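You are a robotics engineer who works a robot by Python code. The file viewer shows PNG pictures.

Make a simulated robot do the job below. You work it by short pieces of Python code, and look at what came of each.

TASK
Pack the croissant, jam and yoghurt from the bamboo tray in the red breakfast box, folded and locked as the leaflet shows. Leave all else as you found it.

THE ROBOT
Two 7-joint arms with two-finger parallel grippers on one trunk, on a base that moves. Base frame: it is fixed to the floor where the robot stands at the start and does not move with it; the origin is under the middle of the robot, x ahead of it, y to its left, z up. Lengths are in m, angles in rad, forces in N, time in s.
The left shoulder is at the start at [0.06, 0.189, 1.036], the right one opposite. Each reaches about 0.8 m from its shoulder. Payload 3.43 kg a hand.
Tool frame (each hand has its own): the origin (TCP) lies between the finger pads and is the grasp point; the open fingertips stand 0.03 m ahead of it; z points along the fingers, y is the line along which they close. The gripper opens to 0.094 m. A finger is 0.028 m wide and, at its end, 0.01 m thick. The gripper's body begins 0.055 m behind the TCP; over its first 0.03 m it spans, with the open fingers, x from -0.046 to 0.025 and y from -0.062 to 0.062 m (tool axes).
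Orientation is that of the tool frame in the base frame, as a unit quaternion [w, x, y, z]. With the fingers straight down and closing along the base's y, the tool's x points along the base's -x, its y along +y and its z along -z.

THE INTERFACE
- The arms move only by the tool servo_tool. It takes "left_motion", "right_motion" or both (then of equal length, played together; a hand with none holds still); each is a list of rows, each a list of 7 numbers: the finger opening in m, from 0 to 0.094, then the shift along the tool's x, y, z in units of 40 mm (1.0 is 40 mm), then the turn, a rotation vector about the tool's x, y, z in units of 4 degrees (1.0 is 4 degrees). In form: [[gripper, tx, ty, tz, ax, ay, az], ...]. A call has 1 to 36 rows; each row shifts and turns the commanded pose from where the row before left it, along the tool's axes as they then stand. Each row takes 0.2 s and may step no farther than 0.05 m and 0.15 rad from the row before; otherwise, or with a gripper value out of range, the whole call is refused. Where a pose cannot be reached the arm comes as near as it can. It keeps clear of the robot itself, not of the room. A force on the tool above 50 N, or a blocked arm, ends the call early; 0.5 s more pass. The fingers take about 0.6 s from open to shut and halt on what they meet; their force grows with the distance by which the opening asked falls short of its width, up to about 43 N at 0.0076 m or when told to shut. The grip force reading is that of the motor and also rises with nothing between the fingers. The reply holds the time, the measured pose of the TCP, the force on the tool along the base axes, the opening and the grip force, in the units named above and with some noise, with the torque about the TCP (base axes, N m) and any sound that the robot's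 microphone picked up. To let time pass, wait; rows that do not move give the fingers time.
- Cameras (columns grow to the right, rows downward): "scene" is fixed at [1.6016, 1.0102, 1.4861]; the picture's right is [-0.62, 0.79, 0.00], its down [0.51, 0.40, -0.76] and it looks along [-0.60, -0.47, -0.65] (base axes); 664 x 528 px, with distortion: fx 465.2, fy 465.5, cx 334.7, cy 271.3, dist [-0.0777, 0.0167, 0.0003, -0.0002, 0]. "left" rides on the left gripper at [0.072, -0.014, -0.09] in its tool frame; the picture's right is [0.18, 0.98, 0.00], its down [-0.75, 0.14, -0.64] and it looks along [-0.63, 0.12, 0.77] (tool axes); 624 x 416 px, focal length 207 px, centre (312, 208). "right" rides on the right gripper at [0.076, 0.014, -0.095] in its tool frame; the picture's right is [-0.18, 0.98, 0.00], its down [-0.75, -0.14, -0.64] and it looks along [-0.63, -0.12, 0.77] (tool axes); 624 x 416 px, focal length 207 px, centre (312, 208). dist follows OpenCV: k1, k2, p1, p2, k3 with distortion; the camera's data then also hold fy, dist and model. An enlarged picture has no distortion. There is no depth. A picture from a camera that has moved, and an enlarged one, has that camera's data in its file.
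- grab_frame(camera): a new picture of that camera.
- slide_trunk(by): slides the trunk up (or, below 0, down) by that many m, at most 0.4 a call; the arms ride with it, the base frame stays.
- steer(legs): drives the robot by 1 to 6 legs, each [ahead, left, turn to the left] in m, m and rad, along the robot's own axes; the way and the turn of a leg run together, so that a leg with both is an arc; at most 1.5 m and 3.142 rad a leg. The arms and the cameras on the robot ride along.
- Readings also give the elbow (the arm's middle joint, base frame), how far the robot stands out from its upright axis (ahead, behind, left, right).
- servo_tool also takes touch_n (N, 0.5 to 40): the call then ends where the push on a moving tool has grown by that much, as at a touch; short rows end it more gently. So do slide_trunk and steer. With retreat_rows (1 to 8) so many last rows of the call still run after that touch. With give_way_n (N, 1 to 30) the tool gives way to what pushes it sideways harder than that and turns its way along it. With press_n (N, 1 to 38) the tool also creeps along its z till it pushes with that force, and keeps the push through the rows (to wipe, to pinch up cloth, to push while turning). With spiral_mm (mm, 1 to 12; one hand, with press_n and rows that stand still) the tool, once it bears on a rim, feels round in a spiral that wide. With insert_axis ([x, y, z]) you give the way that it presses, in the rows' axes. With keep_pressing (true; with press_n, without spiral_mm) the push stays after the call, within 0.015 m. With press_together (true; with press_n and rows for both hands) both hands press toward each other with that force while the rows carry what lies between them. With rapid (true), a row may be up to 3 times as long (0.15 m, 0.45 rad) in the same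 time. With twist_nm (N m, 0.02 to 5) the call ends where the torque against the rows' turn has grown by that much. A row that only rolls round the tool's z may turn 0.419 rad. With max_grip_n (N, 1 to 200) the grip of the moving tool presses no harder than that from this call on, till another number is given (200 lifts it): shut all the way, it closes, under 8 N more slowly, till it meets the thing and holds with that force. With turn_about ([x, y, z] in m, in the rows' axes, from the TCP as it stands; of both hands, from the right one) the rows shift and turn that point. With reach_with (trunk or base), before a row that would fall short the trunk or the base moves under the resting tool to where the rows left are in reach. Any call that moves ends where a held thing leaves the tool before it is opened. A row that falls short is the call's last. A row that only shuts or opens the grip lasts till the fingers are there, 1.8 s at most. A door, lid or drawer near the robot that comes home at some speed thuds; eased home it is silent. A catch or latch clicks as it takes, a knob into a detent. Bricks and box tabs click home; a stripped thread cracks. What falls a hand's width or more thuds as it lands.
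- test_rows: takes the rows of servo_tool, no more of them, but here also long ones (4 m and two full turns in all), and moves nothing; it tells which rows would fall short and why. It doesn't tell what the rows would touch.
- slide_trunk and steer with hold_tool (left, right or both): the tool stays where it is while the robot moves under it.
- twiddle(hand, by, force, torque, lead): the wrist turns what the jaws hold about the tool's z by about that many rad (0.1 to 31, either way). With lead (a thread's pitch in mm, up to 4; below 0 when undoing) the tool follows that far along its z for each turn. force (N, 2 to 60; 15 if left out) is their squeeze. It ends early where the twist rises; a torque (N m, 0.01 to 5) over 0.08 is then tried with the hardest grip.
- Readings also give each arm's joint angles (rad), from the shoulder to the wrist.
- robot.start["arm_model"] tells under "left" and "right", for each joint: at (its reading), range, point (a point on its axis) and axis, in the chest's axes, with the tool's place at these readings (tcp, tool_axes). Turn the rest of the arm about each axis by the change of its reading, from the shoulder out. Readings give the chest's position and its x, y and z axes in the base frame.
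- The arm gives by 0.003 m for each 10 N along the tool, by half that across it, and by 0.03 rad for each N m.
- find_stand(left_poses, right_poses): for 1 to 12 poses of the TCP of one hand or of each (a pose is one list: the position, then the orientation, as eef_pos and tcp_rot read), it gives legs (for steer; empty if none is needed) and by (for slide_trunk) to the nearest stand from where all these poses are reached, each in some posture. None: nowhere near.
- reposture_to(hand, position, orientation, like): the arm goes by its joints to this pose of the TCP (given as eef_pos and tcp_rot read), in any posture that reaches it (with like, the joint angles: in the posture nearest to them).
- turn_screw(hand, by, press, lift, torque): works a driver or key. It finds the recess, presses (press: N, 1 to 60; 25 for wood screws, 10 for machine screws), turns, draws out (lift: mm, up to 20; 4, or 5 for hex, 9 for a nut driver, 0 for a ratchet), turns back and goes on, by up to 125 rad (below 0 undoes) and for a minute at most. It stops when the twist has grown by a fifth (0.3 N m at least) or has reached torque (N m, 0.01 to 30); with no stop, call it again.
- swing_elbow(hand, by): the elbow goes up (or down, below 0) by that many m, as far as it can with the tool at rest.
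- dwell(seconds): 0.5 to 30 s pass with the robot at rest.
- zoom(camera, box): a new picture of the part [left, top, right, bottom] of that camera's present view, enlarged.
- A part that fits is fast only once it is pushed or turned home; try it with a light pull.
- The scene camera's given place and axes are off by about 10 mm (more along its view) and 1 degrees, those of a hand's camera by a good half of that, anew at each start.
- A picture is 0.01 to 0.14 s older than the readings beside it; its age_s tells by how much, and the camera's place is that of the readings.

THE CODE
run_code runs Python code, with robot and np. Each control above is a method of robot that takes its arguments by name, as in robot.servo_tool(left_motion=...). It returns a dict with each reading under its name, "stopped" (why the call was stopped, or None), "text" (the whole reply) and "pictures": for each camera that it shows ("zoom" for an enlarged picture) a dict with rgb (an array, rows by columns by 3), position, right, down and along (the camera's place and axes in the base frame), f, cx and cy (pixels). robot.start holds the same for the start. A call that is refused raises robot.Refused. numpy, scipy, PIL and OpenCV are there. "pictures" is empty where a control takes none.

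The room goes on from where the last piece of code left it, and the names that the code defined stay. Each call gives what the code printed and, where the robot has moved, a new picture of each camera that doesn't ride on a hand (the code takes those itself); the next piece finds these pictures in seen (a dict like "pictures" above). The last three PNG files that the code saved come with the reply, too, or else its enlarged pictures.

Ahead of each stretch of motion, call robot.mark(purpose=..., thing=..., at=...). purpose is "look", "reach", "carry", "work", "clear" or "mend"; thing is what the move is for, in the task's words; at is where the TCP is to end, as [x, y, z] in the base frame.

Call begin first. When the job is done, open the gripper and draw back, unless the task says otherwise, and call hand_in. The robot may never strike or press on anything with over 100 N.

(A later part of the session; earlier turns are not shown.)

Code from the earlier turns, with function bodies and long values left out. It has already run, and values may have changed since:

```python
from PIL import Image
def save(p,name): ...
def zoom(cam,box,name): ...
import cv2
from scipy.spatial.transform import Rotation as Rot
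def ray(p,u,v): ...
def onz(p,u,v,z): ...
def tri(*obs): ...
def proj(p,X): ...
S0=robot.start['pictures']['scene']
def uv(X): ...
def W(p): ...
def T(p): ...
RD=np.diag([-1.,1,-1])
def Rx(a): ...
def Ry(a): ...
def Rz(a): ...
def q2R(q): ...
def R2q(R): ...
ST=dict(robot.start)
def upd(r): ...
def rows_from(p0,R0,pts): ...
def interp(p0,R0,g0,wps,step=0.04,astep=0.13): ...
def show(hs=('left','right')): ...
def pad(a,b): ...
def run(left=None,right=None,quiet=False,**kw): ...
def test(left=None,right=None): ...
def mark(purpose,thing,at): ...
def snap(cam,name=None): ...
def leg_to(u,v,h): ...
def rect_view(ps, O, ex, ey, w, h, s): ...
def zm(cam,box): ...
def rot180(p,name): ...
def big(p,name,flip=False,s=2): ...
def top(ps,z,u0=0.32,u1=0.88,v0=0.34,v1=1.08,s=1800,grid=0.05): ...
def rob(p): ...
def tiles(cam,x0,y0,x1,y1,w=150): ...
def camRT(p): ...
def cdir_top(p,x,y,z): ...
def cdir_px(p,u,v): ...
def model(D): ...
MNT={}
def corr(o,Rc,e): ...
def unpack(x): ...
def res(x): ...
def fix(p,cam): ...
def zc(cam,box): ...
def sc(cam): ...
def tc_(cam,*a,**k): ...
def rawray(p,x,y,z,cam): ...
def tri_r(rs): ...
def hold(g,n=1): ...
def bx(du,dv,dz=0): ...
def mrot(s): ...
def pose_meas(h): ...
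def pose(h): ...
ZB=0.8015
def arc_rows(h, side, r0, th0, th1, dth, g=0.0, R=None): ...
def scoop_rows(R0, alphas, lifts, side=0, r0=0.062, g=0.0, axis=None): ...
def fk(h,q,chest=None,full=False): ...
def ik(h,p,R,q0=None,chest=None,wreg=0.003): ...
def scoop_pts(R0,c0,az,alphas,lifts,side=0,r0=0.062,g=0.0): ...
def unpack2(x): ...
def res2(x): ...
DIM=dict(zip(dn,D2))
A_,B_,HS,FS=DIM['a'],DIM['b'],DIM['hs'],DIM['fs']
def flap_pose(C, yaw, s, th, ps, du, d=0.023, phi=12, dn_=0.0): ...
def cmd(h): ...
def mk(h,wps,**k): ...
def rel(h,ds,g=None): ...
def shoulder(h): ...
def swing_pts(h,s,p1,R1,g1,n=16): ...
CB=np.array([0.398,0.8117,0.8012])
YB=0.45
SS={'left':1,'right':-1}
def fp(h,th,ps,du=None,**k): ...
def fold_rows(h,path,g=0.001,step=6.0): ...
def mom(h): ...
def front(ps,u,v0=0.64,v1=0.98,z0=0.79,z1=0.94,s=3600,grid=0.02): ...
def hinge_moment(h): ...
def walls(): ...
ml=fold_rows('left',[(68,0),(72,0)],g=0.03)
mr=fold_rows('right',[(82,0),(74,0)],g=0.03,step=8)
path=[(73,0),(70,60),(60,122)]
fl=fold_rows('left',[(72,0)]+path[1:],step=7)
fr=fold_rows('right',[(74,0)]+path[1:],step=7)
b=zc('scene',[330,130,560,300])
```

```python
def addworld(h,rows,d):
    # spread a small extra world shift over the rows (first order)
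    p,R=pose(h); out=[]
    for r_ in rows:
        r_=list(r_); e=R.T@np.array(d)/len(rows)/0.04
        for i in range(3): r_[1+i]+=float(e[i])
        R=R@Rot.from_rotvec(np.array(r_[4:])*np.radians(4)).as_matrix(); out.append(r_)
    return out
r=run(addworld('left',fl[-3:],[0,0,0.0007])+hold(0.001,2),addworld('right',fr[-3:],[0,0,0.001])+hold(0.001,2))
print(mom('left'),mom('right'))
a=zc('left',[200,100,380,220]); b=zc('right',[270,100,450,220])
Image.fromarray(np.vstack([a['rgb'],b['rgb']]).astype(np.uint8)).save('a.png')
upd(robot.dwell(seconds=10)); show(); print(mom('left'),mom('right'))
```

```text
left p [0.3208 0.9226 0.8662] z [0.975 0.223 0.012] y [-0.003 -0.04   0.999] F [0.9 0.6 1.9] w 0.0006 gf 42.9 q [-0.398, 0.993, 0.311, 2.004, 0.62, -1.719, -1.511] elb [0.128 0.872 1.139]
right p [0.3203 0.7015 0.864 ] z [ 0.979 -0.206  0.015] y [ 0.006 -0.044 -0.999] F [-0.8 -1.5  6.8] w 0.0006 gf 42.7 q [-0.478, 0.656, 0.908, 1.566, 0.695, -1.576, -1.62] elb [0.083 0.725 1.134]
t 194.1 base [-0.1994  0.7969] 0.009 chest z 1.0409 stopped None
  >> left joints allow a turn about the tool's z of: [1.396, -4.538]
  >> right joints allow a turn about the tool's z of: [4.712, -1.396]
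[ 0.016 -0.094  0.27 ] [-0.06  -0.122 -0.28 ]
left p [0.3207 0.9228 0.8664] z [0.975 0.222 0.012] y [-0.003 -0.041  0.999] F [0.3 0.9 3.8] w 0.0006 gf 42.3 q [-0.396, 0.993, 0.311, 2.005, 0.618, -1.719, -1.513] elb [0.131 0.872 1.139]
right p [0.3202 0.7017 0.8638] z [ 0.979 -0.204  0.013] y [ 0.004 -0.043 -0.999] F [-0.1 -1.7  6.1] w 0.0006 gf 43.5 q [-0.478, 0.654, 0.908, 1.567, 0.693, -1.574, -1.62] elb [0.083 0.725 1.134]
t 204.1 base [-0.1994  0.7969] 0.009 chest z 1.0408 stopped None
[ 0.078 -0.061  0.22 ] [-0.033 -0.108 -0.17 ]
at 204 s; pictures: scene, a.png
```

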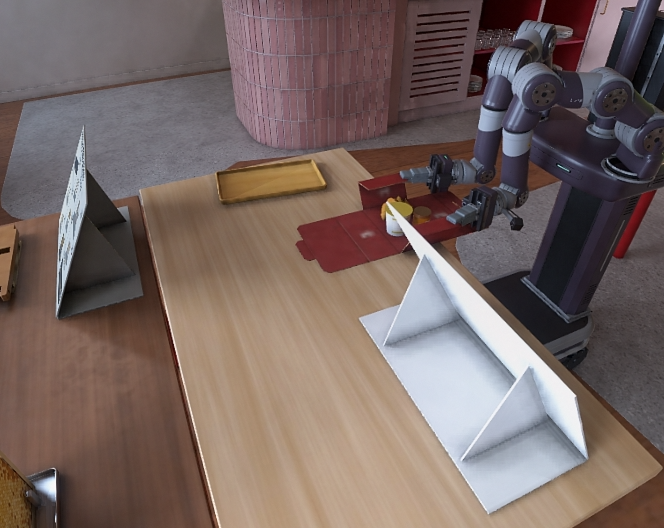

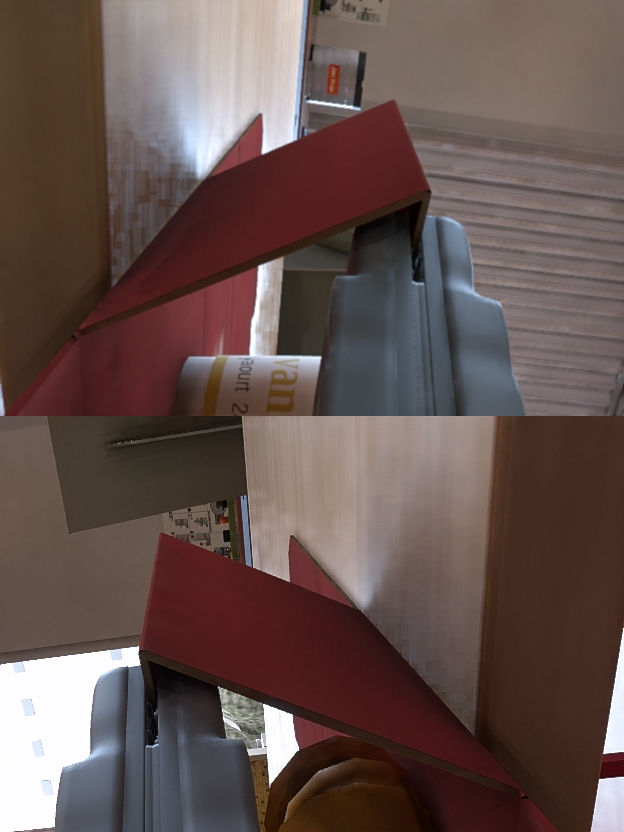

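```python
mark('clear','side flaps of the box',fp('right',75,76,du=-0.105)[0])
MM={}
for h in SS:
    rows=fold_rows(h,[(60,122),(75,76)],step=7)
    rows[-1][0]=0.008
    p,R=fp(h,75,76)
    rows+=rows_from(p,R,[(p+np.array([-0.001,0,0]),R,0.02),(p+np.array([-0.012,0,0]),R,0.024),(p+np.array([-0.032,0,0]),R,0.024)])
    MM[h]=rows
r=run(MM['left'],MM['right'],max_grip_n=20)
b=zc('scene',[330,130,560,300]); big(b,'b.png')
Lf=[sc('left')]+[zc('left',[150,y,410,y+170]) for y in(20,110)]
Rf=[sc('right')]+[zc('right',[220,y,480,y+170]) for y in(20,110)]
Image.fromarray(np.hstack([front(Lf,0.329,0.85,0.98,0.79,0.94,5000,0.01),front(Rf,0.331,0.645,0.775,0.79,0.94,5000,0.01)])).save('a.png')
```

```text
left p [0.2885 0.9065 0.8885] z [ 0.976  0.192 -0.104] y [-0.002  0.483  0.876] F [ 0.5 -0.2  0. ] w 0.024 gf 0.0 q [-0.476, 0.801, 0.365, 2.155, 0.656, -1.609, -0.965] elb [0.098 0.86  1.183]
right p [0.2889 0.7165 0.8858] z [ 0.979 -0.172 -0.108] y [-0.011  0.483 -0.876] F [-0.3  0.2 -0.1] w 0.0238 gf 0.1 q [-0.562, 0.433, 0.962, 1.719, 0.749, -1.447, -1.094] elb [0.053 0.73  1.176]
t 206.6 base [-0.1995  0.7969] 0.009 chest z 1.0408 stopped None
  >> left joints allow a turn about the tool's z of: [1.92, -4.014]
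  >> right joints allow a turn about the tool's z of: [4.189, -1.92]
at 207 s; pictures: scene, b.png, a.png
```

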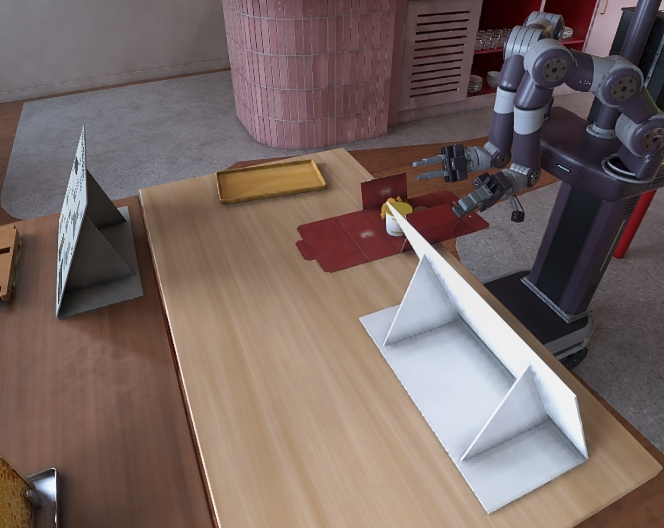

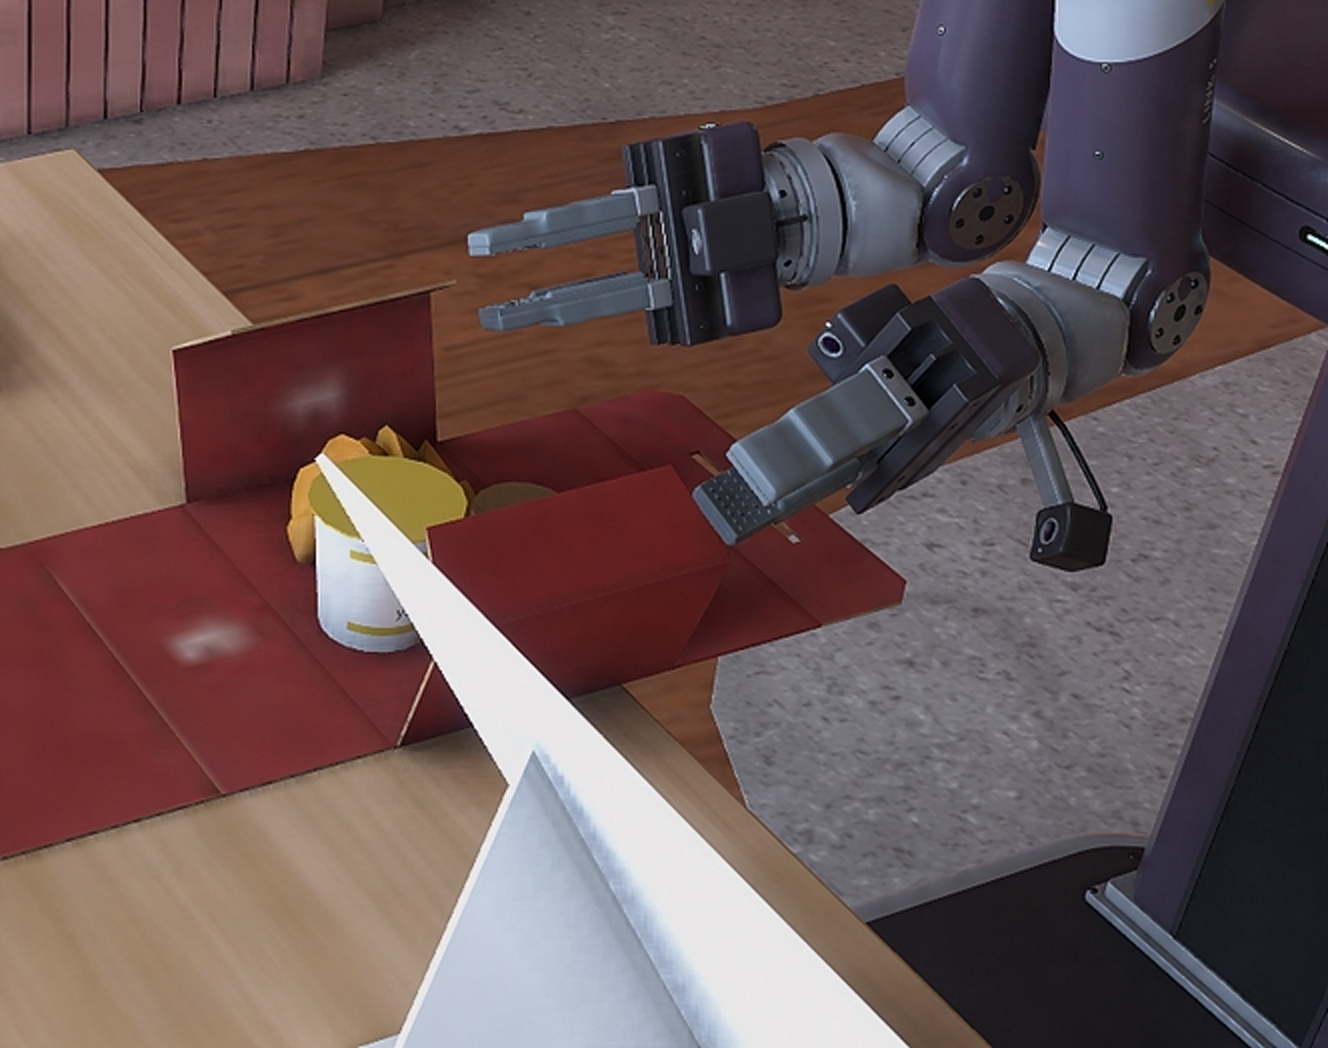

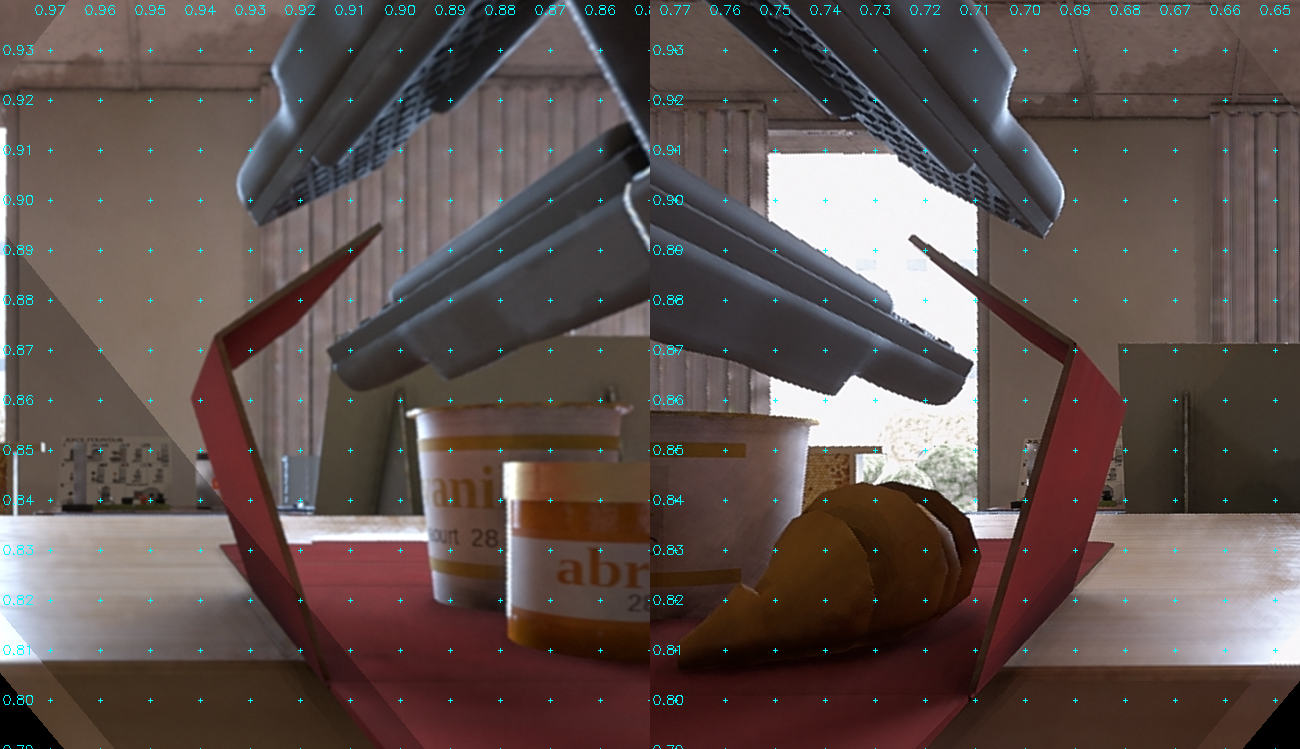

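```python
HF,FF,HB,LL,TL=DIM['hf'],DIM['ff'],DIM['hb'],DIM['ll'],DIM['tl']
def side_pose(C,yaw,s,th,ps,d,dv=-0.112,phi=0.0,xs=1):
    # s=-1 front chain, +1 back chain; right hand from the right side; xs=+1: x toward the crease
    er=lambda t:np.array([s*np.cos(np.radians(t)),0,np.sin(np.radians(t))])
    ef=er(th+ps); H=HF if s<0 else HB
    p=np.array([s*A_,dv,0])+H*er(th)+d*ef
    f=np.radians(phi); V=np.array([0,1.,0])
    z=np.cos(f)*V-np.sin(f)*ef; x=xs*(-ef*np.cos(f)-V*np.sin(f)); y=np.cross(z,x)
    return C+Rz(yaw)@p,Rz(yaw)@np.stack([x,y,z],1)
q=np.array([0.3,0.8,0.8,1.3,-1.6,-1.5,1.0])
for th,ps in((0,0),(45,0),(95,0),(90,45),(90,80),(60,120),(45,72)):
    p,R=side_pose(CB,YB,-1,th,ps,0.023); q,e=ik('right',p,R,q)
    print(th,ps,p.round(3),q.round(2),round(e,4),'cam',(p+R@MNT['right'][0]).round(3))
print('lid')
for ur,vr,cz in((0.13,0.76,1.04),(0.13,0.76,1.12),(0.05,0.76,1.04)):
    C2=CB+[0.05,0,0]; q=np.array([0.3,0.8,0.8,1.3,-1.6,-1.5,-1.0]); print(ur,vr,cz)
    for th,ps in((45,0),(65,0),(92,0),(92,45),(90,83)):
        p,R=side_pose(C2,YB,1,th,ps,0.085,dv=-0.117); q,e=ik('right',p,R,q,chest=[ur,vr,cz])
        print(th,ps,p.round(3),q.round(2),round(e,4),'cam',(p+R@MNT['right'][0]).round(3))
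print('tab')
for ur in(0.04,0.06,0.08):
  for cz in(1.0,1.04,1.12):
    q,e=ik('left',np.array([0.6735,0.814,0.83]),RD,[-0.2,1,0,1.2,0,0.8,0.2],chest=[ur,0.76,cz]); print(ur,cz,q.round(2),round(e,4))
# chest front
zz=zc('scene',[520,90,664,205]); big(zz,'b.png')
```

```text
0 0 [0.228 0.698 0.801] [ 0.3   0.92  1.09  0.75 -1.85 -1.68 -1.2 ] 0.0001 cam [0.305 0.604 0.787]
45 0 [0.258 0.699 0.873] [ 0.28  0.77  0.94  0.96 -1.82 -1.7  -0.33] 0.0 cam [0.303 0.604 0.809]
95 0 [0.338 0.699 0.902] [ 0.24  1.02  0.58  0.84 -1.75 -1.72  0.78] 0.0001 cam [0.319 0.604 0.827]
90 45 [0.346 0.699 0.896] [ 0.23  1.1   0.46  0.88 -1.75 -1.72  1.47] 0.0001 cam [0.283 0.604 0.852]
90 80 [0.352 0.699 0.883] [ 0.23  1.19  0.36  0.88 -1.75 -1.72  2.08] 0.0 cam [0.276 0.604 0.884]
60 120 [0.313 0.699 0.869] [ 0.25  1.09  0.46  1.05 -1.79 -1.7   2.1 ] 0.0 cam [0.238 0.603 0.883]
45 72 [0.285 0.699 0.877] [ 0.27  0.91  0.7   1.04 -1.81 -1.7   0.95] 0.0001 cam [0.239 0.603 0.816]
lid
0.13 0.76 1.04
45 0 [0.635 0.696 0.918] [ 0.18  0.94  0.41  1.28 -1.73 -1.66  1.3 ] 0.0002 cam [0.572 0.601 0.874]
65 0 [0.588 0.696 0.951] [ 0.2   0.7   0.53  1.48 -1.76 -1.66  0.86] 0.0 cam [0.544 0.6   0.888]
92 0 [0.513 0.695 0.966] [ 0.24  0.44  0.71  1.71 -1.81 -1.64  0.24] 0.0 cam [0.502 0.6   0.89 ]
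92 45 [0.453 0.695 0.939] [ 0.29  0.31  0.97  1.74 -1.87 -1.61 -0.7 ] 0.0001 cam [0.5   0.6   0.877]
90 83 [0.434 0.695 0.892] [ 0.32  0.36  1.16  1.58 -1.9  -1.58 -1.42] 0.0 cam [0.508 0.6   0.869]
0.13 0.76 1.12
45 0 [0.635 0.696 0.918] [ 0.18  1.18  0.39  1.12 -1.74 -1.65  1.23] 0.0002 cam [0.572 0.601 0.874]
65 0 [0.588 0.696 0.951] [ 0.2   0.93  0.54  1.34 -1.77 -1.64  0.76] 0.0 cam [0.544 0.6   0.888]
92 0 [0.513 0.695 0.966] [ 0.24  0.69  0.75  1.56 -1.82 -1.6   0.1 ] 0.0001 cam [0.502 0.6   0.89 ]
92 45 [0.453 0.695 0.939] [ 0.29  0.61  1.    1.55 -1.87 -1.56 -0.84] 0.0001 cam [0.5   0.6   0.877]
90 83 [0.434 0.695 0.892] [ 0.32  0.7   1.15  1.37 -1.9  -1.55 -1.52] 0.0 cam [0.508 0.6   0.869]
0.05 0.76 1.04
45 0 [0.635 0.696 0.918] [ 0.15  1.25  0.19  0.89 -1.68 -1.68  1.6 ] 0.0003 cam [0.572 0.601 0.874]
65 0 [0.588 0.696 0.951] [ 0.16  0.95  0.36  1.16 -1.71 -1.68  1.1 ] 0.0001 cam [0.544 0.6   0.888]
92 0 [0.513 0.695 0.966] [ 0.2   0.65  0.57  1.44 -1.75 -1.66  0.44] 0.0001 cam [0.502 0.6   0.89 ]
92 45 [0.453 0.695 0.939] [ 0.23  0.5   0.82  1.51 -1.8  -1.64 -0.51] 0.0001 cam [0.5   0.6   0.877]
90 83 [0.434 0.695 0.892] [ 0.24  0.55  0.98  1.39 -1.82 -1.63 -1.23] 0.0 cam [0.508 0.6   0.869]
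tab
0.04 1.0 [-0.23  1.17 -0.21  1.1   0.    0.95  0.23] 0.0292
0.04 1.04 [-0.23  1.27 -0.21  1.03  0.    0.95  0.23] 0.0228
0.04 1.12 [-0.23  1.49 -0.21  0.85  0.    0.95  0.23] 0.0155
0.06 1.0 [-0.24  1.14 -0.21  1.18  0.    0.95  0.24] 0.0211
0.06 1.04 [-0.24  1.24 -0.21  1.1   0.    0.95  0.24] 0.0142
0.06 1.12 [-0.24  1.45 -0.2   0.92  0.    0.95  0.24] 0.0058
0.08 1.0 [-0.25  1.1  -0.21  1.25  0.    0.95  0.24] 0.0133
0.08 1.04 [-0.25  1.2  -0.2   1.17  0.    0.95  0.24] 0.0059
0.08 1.12 [-0.25  1.31 -0.03  0.94  0.    0.91  0.24] 0.0001
at 207 s; pictures: b.png
```

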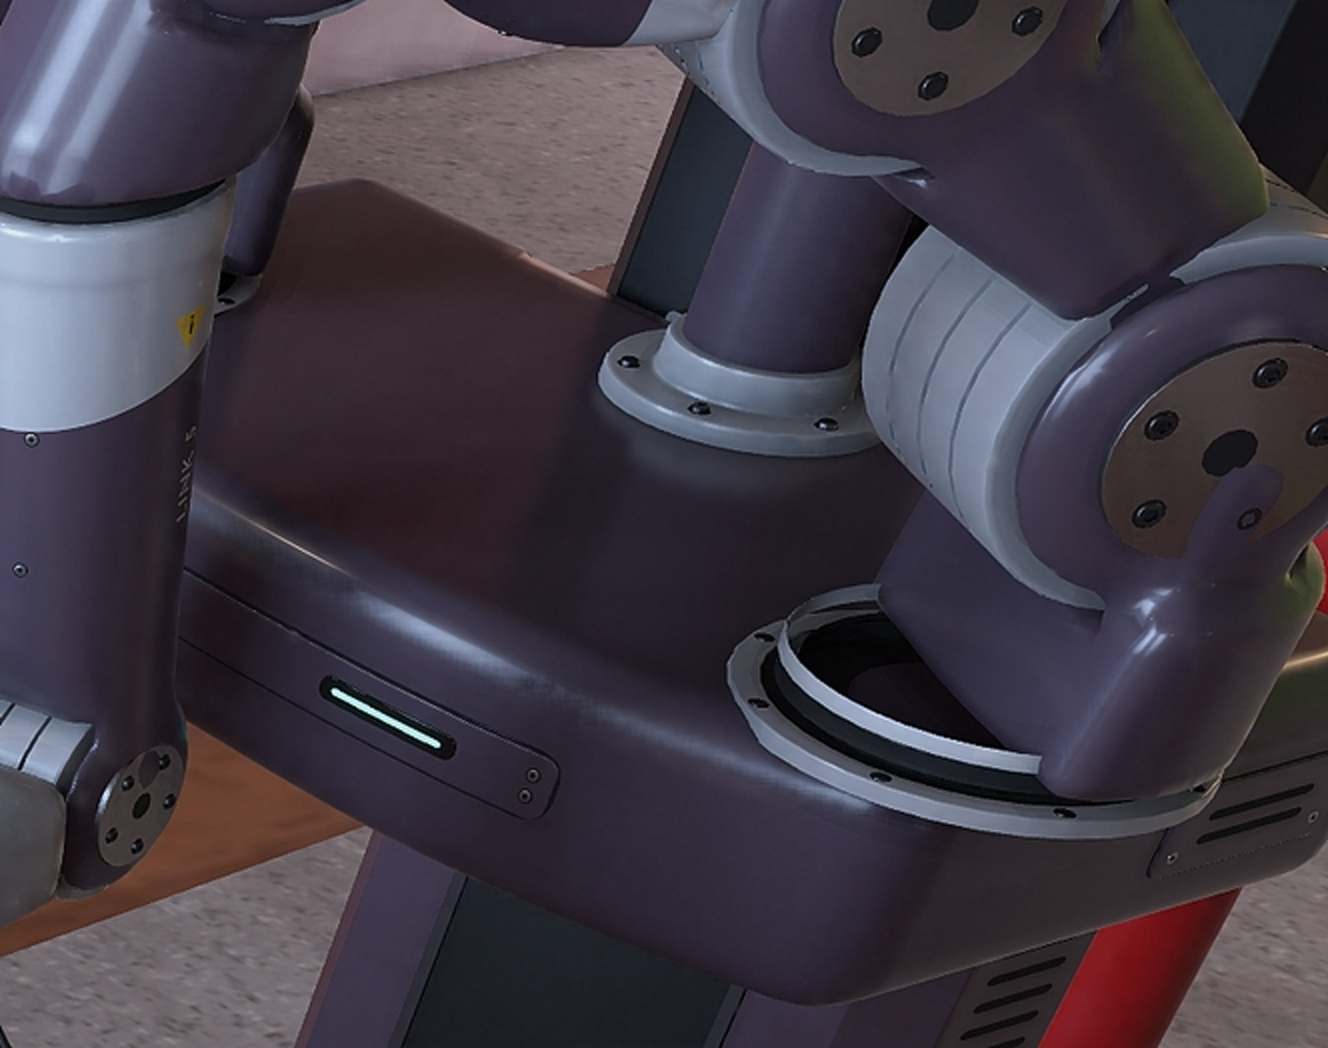

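```python
sm=lambda t:float(np.clip(t,0,1)**2*(3-2*np.clip(t,0,1)))
def aar(R,azdef):
    z=R[:,2]; al=np.degrees(np.arccos(np.clip(-z[2],-1,1))); az=np.degrees(np.arctan2(z[1],z[0])) if al>3 else azdef
    ro=np.degrees(Rot.from_matrix((Rz(az)@Ry(-al)@RD).T@R).as_rotvec()[2]); return az,al,ro
def azof(h,p): return float(np.degrees(np.arctan2(*(p-shoulder(h))[[1,0]])))
# left: level -> upright, in the arm's plane through the straight wrist
p0,R0=cmd('left'); p1=np.array([0.33,0.985,0.97]); az0,al0,ro0=aar(R0,0); n=17; pts=[]
for i in range(1,n+1):
    t=i/n; p=p0+(p1-p0)*np.array([sm((t-0.3)/0.7),sm(t*1.4),sm(t*1.3)]); k=sm(t/0.5)
    az=az0*(1-k)+azof('left',p)*k
    pts.append((p,Rz(az)@Ry(-al0*(1-t))@RD@Rz(ro0*(1-t)),0.024))
ml=rows_from(p0,R0,pts)
p0,R0=cmd('right'); p1,R1=side_pose(CB,YB,-1,0,0,0.023,dv=-0.142); rv=Rot.from_matrix(R0.T@R1).as_rotvec(); pts=[]
for i in range(1,n+1):
    t=i/n; p=p0+(p1-p0)*np.array([sm(t*1.2),sm(t*1.6),sm((t-0.35)/0.65)])
    pts.append((p,R0@Rot.from_rotvec(rv*t).as_matrix(),0.024))
mr=rows_from(p0,R0,pts)
for p,R,g in pts[::2]: print(p.round(3),'tip',(p+0.03*R[:,2]).round(3),'cam',(p+R@MNT['right'][0]).round(3))
print([round(max(np.linalg.norm(r_[4:])*np.radians(4) for r_ in m),3) for m in(ml,mr)])
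test(ml,mr)
def inrobot(p,u,v,base):
    o,d=ray(p,u,v); o,d=T(o),T(d); Rb=Rz(np.degrees(base[2])).T
    return Rb@(o-np.array([base[0],base[1],0])),Rb@d
rs=[inrobot(zz,193,358.5,(-0.1995,0.7969,0.009)),inrobot(fix(S0,'scene'),459,190,(0.124,0.782,0.009))]
A3=sum(np.eye(3)-np.outer(d,d) for o,d in rs); print('chest lamp',np.linalg.solve(A3,sum((np.eye(3)-np.outer(d,d))@o for o,d in rs)))
```

```text
[0.288 0.715 0.886] tip [0.318 0.713 0.883] cam [0.185 0.662 0.846]
[0.282 0.707 0.886] tip [0.312 0.711 0.885] cam [0.195 0.632 0.844]
[0.272 0.695 0.886] tip [0.3   0.704 0.886] cam [0.204 0.602 0.843]
[0.259 0.681 0.884] tip [0.285 0.697 0.885] cam [0.214 0.575 0.842]
[0.247 0.671 0.87 ] tip [0.269 0.692 0.872] cam [0.227 0.557 0.831]
[0.236 0.668 0.849] tip [0.254 0.693 0.851] cam [0.242 0.551 0.814]
[0.23  0.668 0.826] tip [0.242 0.696 0.828] cam [0.261 0.553 0.798]
[0.229 0.668 0.809] tip [0.235 0.698 0.81 ] cam [0.284 0.561 0.787]
[0.229 0.668 0.801] tip [0.228 0.698 0.801] cam [0.305 0.574 0.787]
[np.float64(0.115), np.float64(0.108)]
left hand would fall short: row 17 (row 17: joint 6 at its end (1 is at the shoulder); short by 0.001 m and 0.087 rad; the last pose is in reach with the trunk moved by 0.05 m; with reach_with the robot looks for a place from which the rows are in reach)
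chest lamp [0.1697 0.0864 0.9086]
at 207 s; pictures: scene
```

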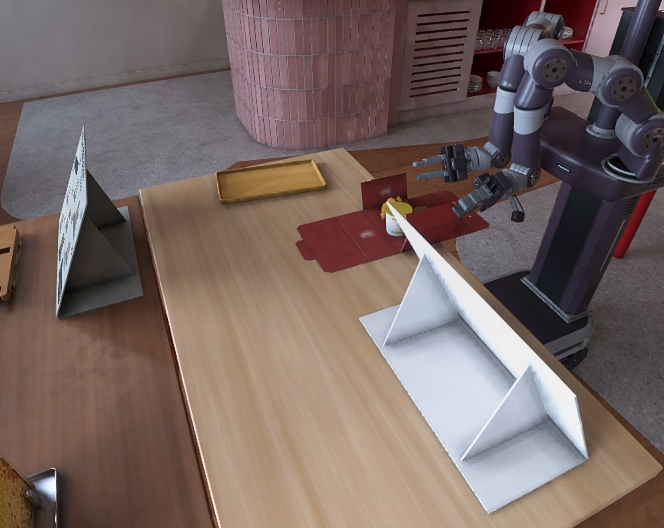

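```python
mark('reach','front flap of the box',side_pose(CB,YB,-1,0,0,0.023)[0])
r=run(ml[:15],mr)
Ra=sc('right'); save(Ra,'r.png')
Lf=tc_('left',0,0,420,260,w=210)
Image.fromarray(top(Lf,ZB,0.17,0.50,0.64,1.0,3000,0.02)).save('a.png')
Sf=[zc('scene',[x,y,x+120,y+95]) for x in(250,330,400) for y in(140,220)]
Image.fromarray(top(Sf,ZB,0.17,0.72,0.64,1.0,2000,0.02)).save('b.png')
```

```text
left p [0.3257 0.9869 0.9685] z [ 0.172 -0.002 -0.985] y [0.125 0.992 0.02 ] F [0.  0.  0.1] w 0.024 gf 0.0 q [-0.003, 0.609, -0.152, 1.724, 0.003, 0.785, -0.134] elb [0.047 0.986 1.296]
right p [0.2275 0.6693 0.8013] z [-0.009  1.     0.   ] y [ 0.003  0.    -1.   ] F [-0.5  0.7 -0.8] w 0.0238 gf 0.0 q [0.377, 1.014, 0.827, 0.984, -1.93, -1.686, -1.279] elb [0.12  0.507 1.049]
t 210.4 base [-0.1994  0.7969] 0.009 chest z 1.0411 stopped None
  >> left joints allow a turn about the tool's z of: [2.793, -3.142]
  >> right joints allow a turn about the tool's z of: [4.363, -1.92]
at 210 s; pictures: scene, r.png, a.png, b.png
```

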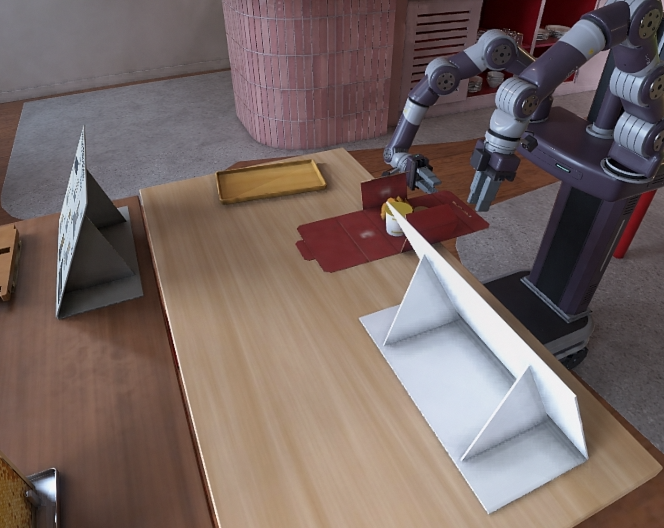

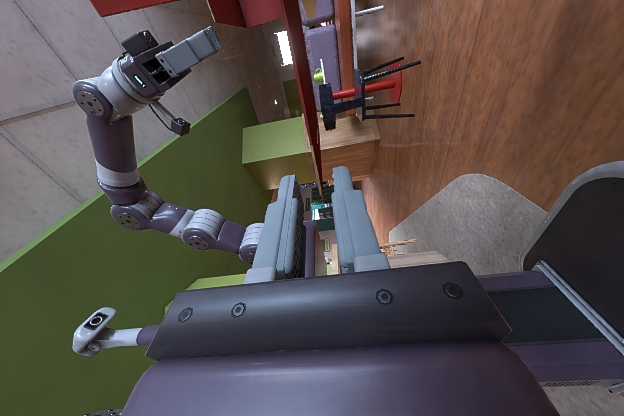

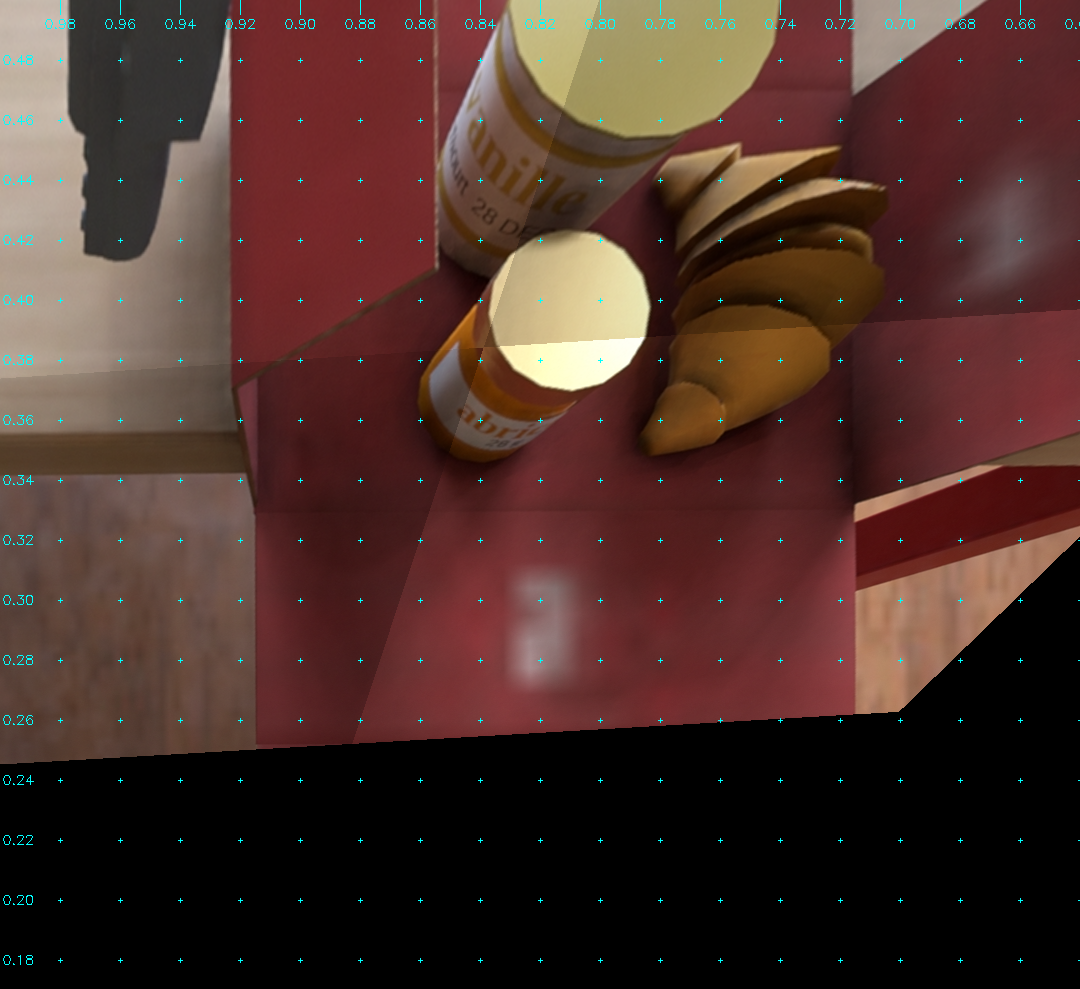

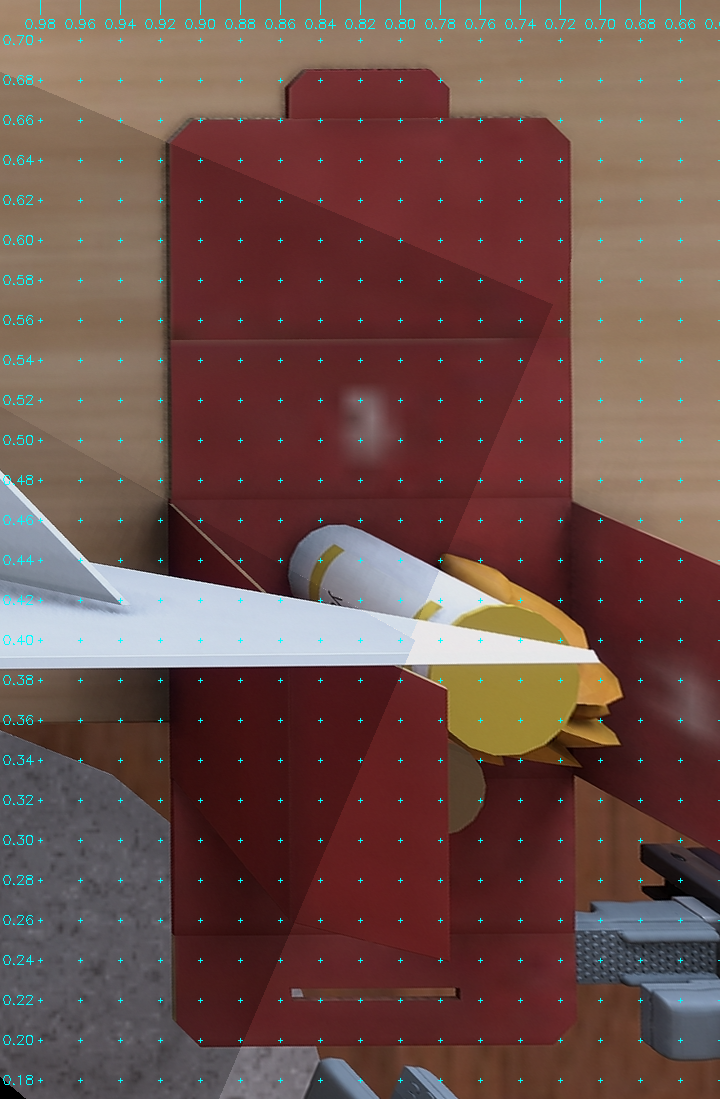

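```python
CB=np.array([0.3995,0.8135,0.8012]); YB=0.2
def chain_rows(posef,path,g=0.001,step=6.5):
    pts=[]
    for (a0,b0),(a1,b1) in zip(path[:-1],path[1:]):
        n=max(1,int(np.ceil(max(abs(a1-a0),abs(b1-b0),abs(a1+b1-a0-b0))/step)))
        for i in range(1,n+1): pts.append((*posef(a0+(a1-a0)*i/n,b0+(b1-b0)*i/n),g))
    return rows_from(*posef(*path[0]),pts)
ffp=lambda th,ps,dv=-0.114: side_pose(CB,YB,-1,th,ps,0.036,dv=dv)
r=run(right=mk('right',[(*ffp(0,0),0.014,0.012)])+hold(0.001,1),max_grip_n=12)
rows=chain_rows(ffp,[(0,0),(3,0),(88,0)],step=7)+chain_rows(ffp,[(88,0),(93,0)],step=2.5)
test(right=rows+chain_rows(ffp,[(93,0),(68,35),(50,110)],step=7))
mark('work','front wall of the box',ffp(93,0)[0])
r=run(right=rows+hold(0.001,2)); print(mom('right'))
b=zc('scene',[330,130,560,300]); big(b,'b.png')
save(sc('left'),'l.png'); save(sc('right'),'r.png')
```

```text
right p [0.2163 0.6977 0.8007] z [-0.001  1.     0.001] y [-0.001  0.001 -1.   ] F [-0.1  0.3  0. ] w 0.0018 gf 8.8 q [0.318, 0.963, 0.883, 1.045, -1.869, -1.648, -1.332] elb [0.117 0.525 1.052]
t 212.1 base [-0.1994  0.7969] 0.009 chest z 1.0411 stopped None
  >> right joints allow a turn about the tool's z of: [4.363, -1.745]
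every row is in reach
right p [0.3366 0.6992 0.916 ] z [-0.     1.    -0.003] y [-0.999 -0.     0.049] F [-0.1  0.8 -0.1] w 0.0016 gf 8.4 q [0.239, 1.021, 0.405, 1.065, -1.758, -1.707, 0.682] elb [0.151 0.538 1.114]
t 215.8 base [-0.1994  0.7969] 0.009 chest z 1.0411 stopped None
  >> right joints allow a turn about the tool's z of: [2.269, -4.014]
[-0.035 -0.041  0.16 ]
at 216 s; pictures: scene, b.png, l.png, r.png
```

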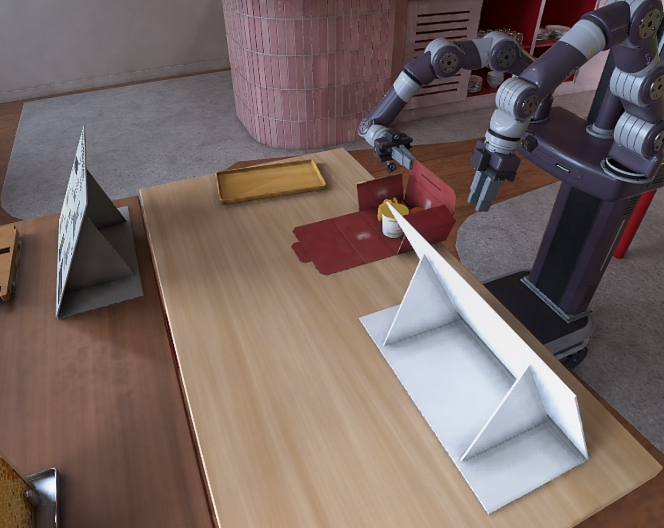

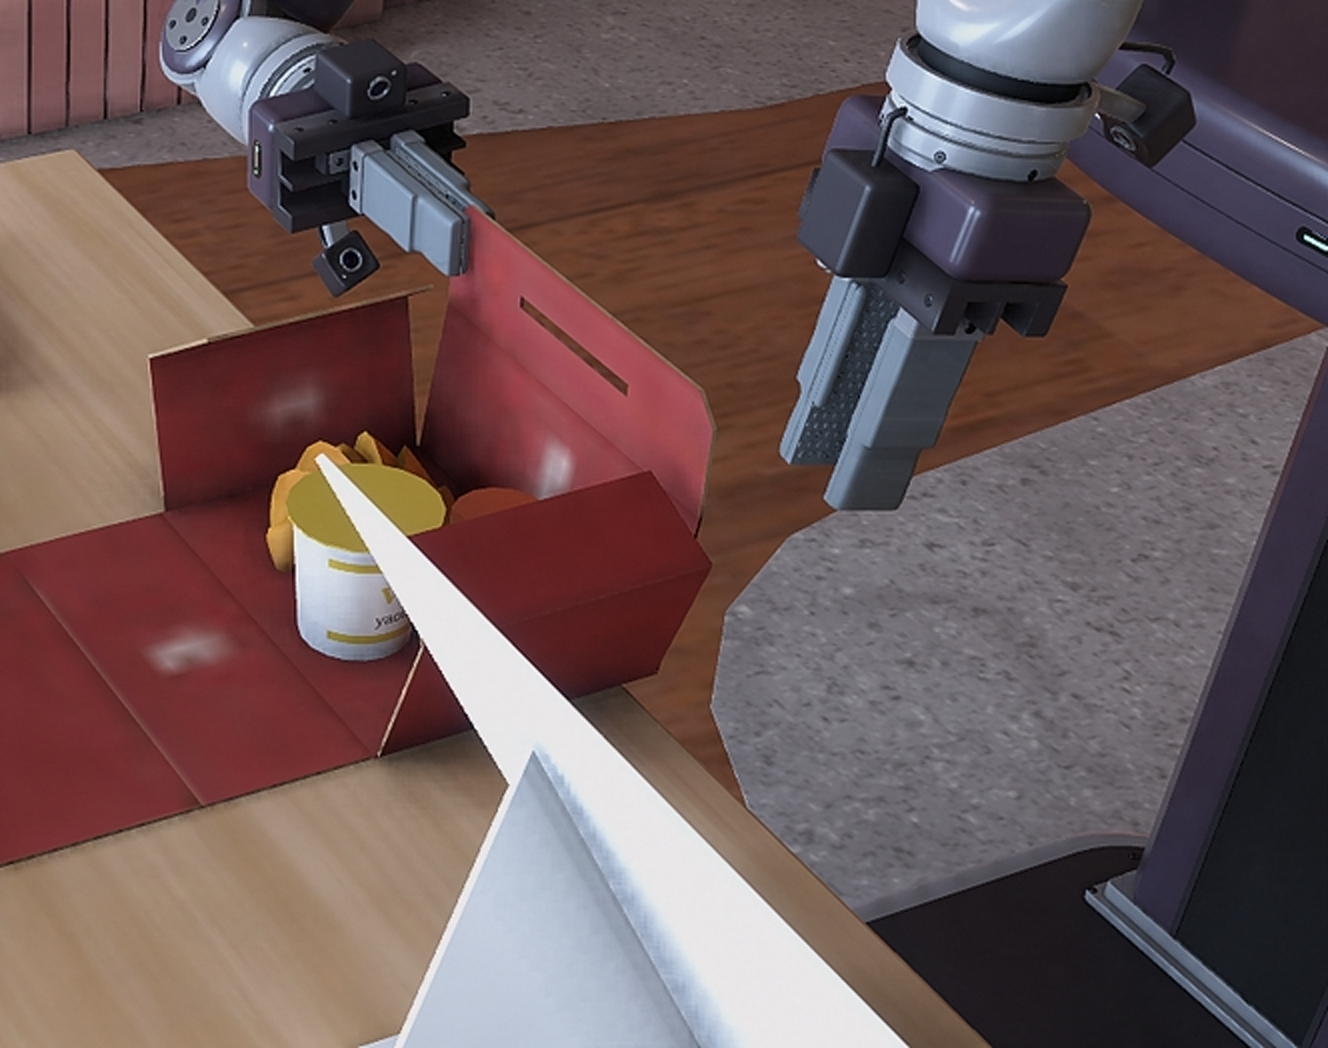

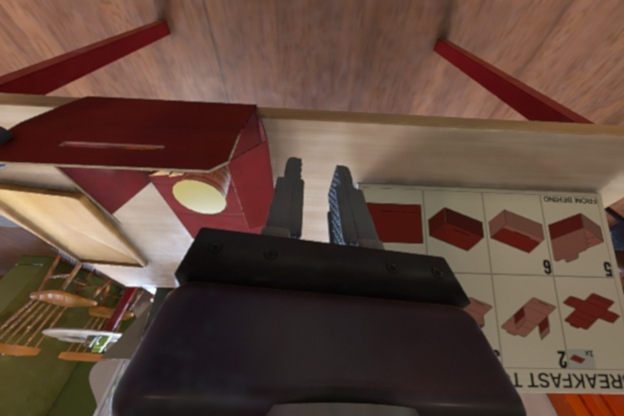

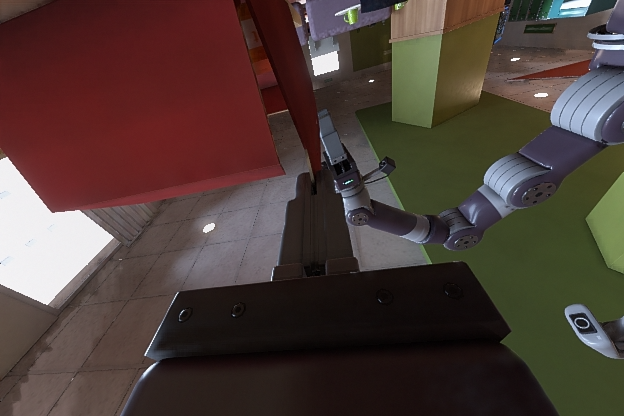

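```python
def sidev(ps,v,u0,u1,z0=0.79,z1=0.96,s=4000,grid=0.01,lab=2):
    # seen from the right (looking along +v): u grows to the right
    im=rect_view(ps,np.array([u0,v,z1]),[1,0,0],[0,0,-1],u1-u0,z1-z0,s)
    for i,u in enumerate(np.arange(np.ceil(u0/grid)*grid,u1,grid)):
        x=int(round((u-u0)*s))
        if i%lab==0: cv2.putText(im,'%.2f'%u,(x-16,14),0,0.45,(0,255,255),1)
        for z in np.arange(np.ceil(z0/grid)*grid,z1,grid): cv2.drawMarker(im,(x,int(round((z1-z)*s))),(0,255,255),0,5)
    for z in np.arange(np.ceil(z0/grid)*grid,z1,grid): cv2.putText(im,'%.2f'%z,(2,int(round((z1-z)*s))+4),0,0.45,(0,255,255),1)
    return im
Rf=[sc('right')]+[zc('right',[170,y,400,y+153]) for y in(0,100)]
Image.fromarray(sidev(Rf,0.7135,0.29,0.42,0.80,0.94,6000)).save('a.png')
Sf=[zc('scene',[x,y,x+120,y+95]) for x in(250,330,400) for y in(140,220)]
Image.fromarray(top(Sf,ZB,0.30,0.73,0.64,1.0,2400,0.02)).save('b.png')
```

```text
at 216 s; pictures: a.png, b.png
```

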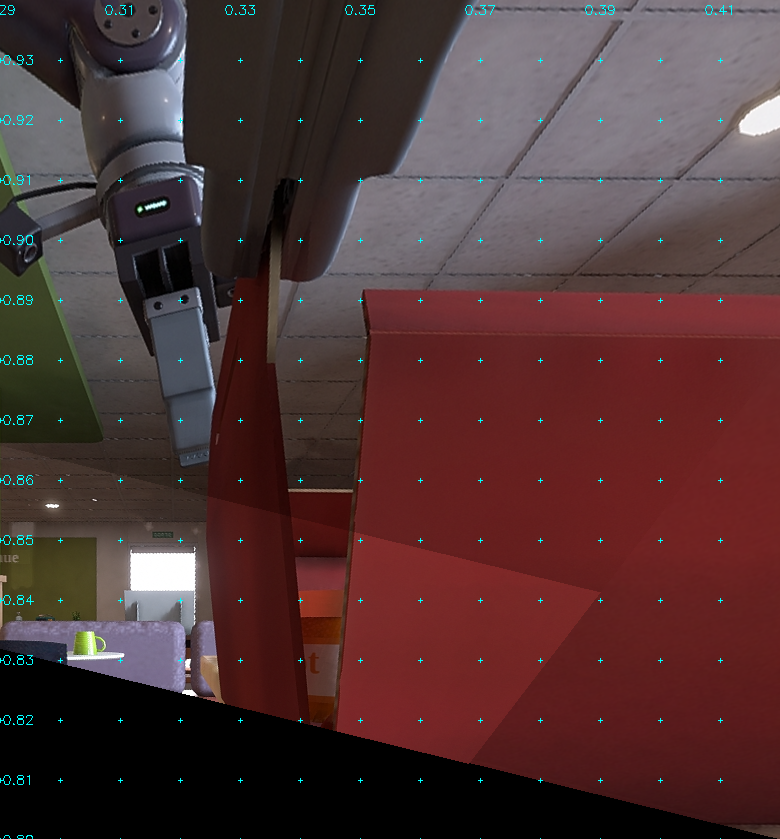

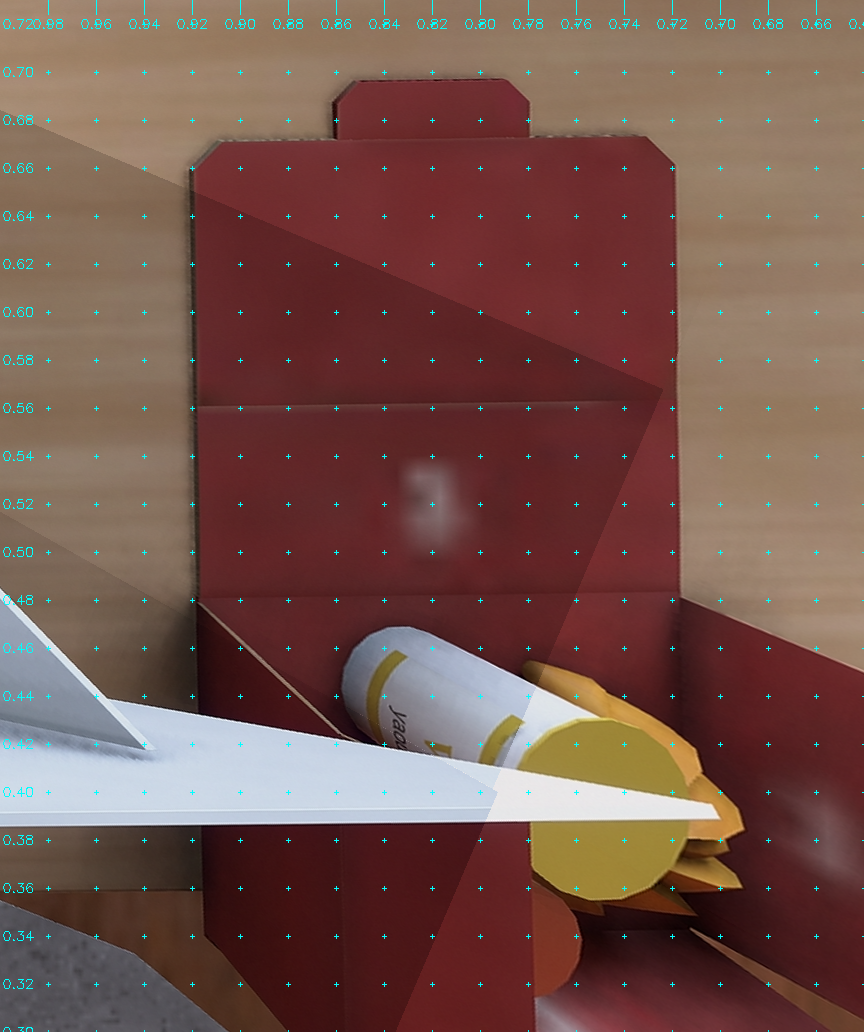

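```python
r=run(right=rel('right',[(0.005,0,0.0004),(0.010,0,0.0007)])+hold(0.001,2)); print(mom('right'))
upd(robot.dwell(seconds=6))
CB=CB+np.array([0.010,0,0.0007])
mark('work','front flap of the box',ffp(50,110)[0])
r=run(right=chain_rows(ffp,[(93,0),(70,30),(50,110)],step=7)+hold(0.001,2)); print(mom('right'))
Rf=[sc('right')]+[zc('right',[200,y,440,y+160]) for y in(0,100)]
Image.fromarray(sidev(Rf,0.7135,0.27,0.40,0.79,0.93,6000)).save('a.png')
b=zc('scene',[330,130,560,300]); big(b,'b.png')
```

```text
right p [0.3465 0.6987 0.9156] z [-0.002  1.     0.   ] y [-0.998 -0.002  0.055] F [-0.5  0.7 -0.6] w 0.0016 gf 8.9 q [0.236, 1.063, 0.374, 1.016, -1.751, -1.714, 0.73] elb [0.149 0.542 1.102]
t 216.7 base [-0.1994  0.7969] 0.009 chest z 1.0411 stopped None
  >> right joints allow a turn about the tool's z of: [2.269, -4.014]
[-0.04 -0.01  0.16]
right p [0.3264 0.6956 0.8811] z [-0.004  1.    -0.004] y [-0.352  0.003  0.936] F [-2.3 -5.1 22.2] w 0.0016 gf 8.9 q [0.25, 1.148, 0.3, 1.121, -1.778, -1.698, 1.768] elb [0.155 0.534 1.09 ]
t 226.6 base [-0.1995  0.7968] 0.009 chest z 1.041 stopped None
  >> right joints allow a turn about the tool's z of: [1.222, -5.061]
[-0.294 -0.383 -0.11 ]
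at 227 s; pictures: scene, a.png, b.png
```

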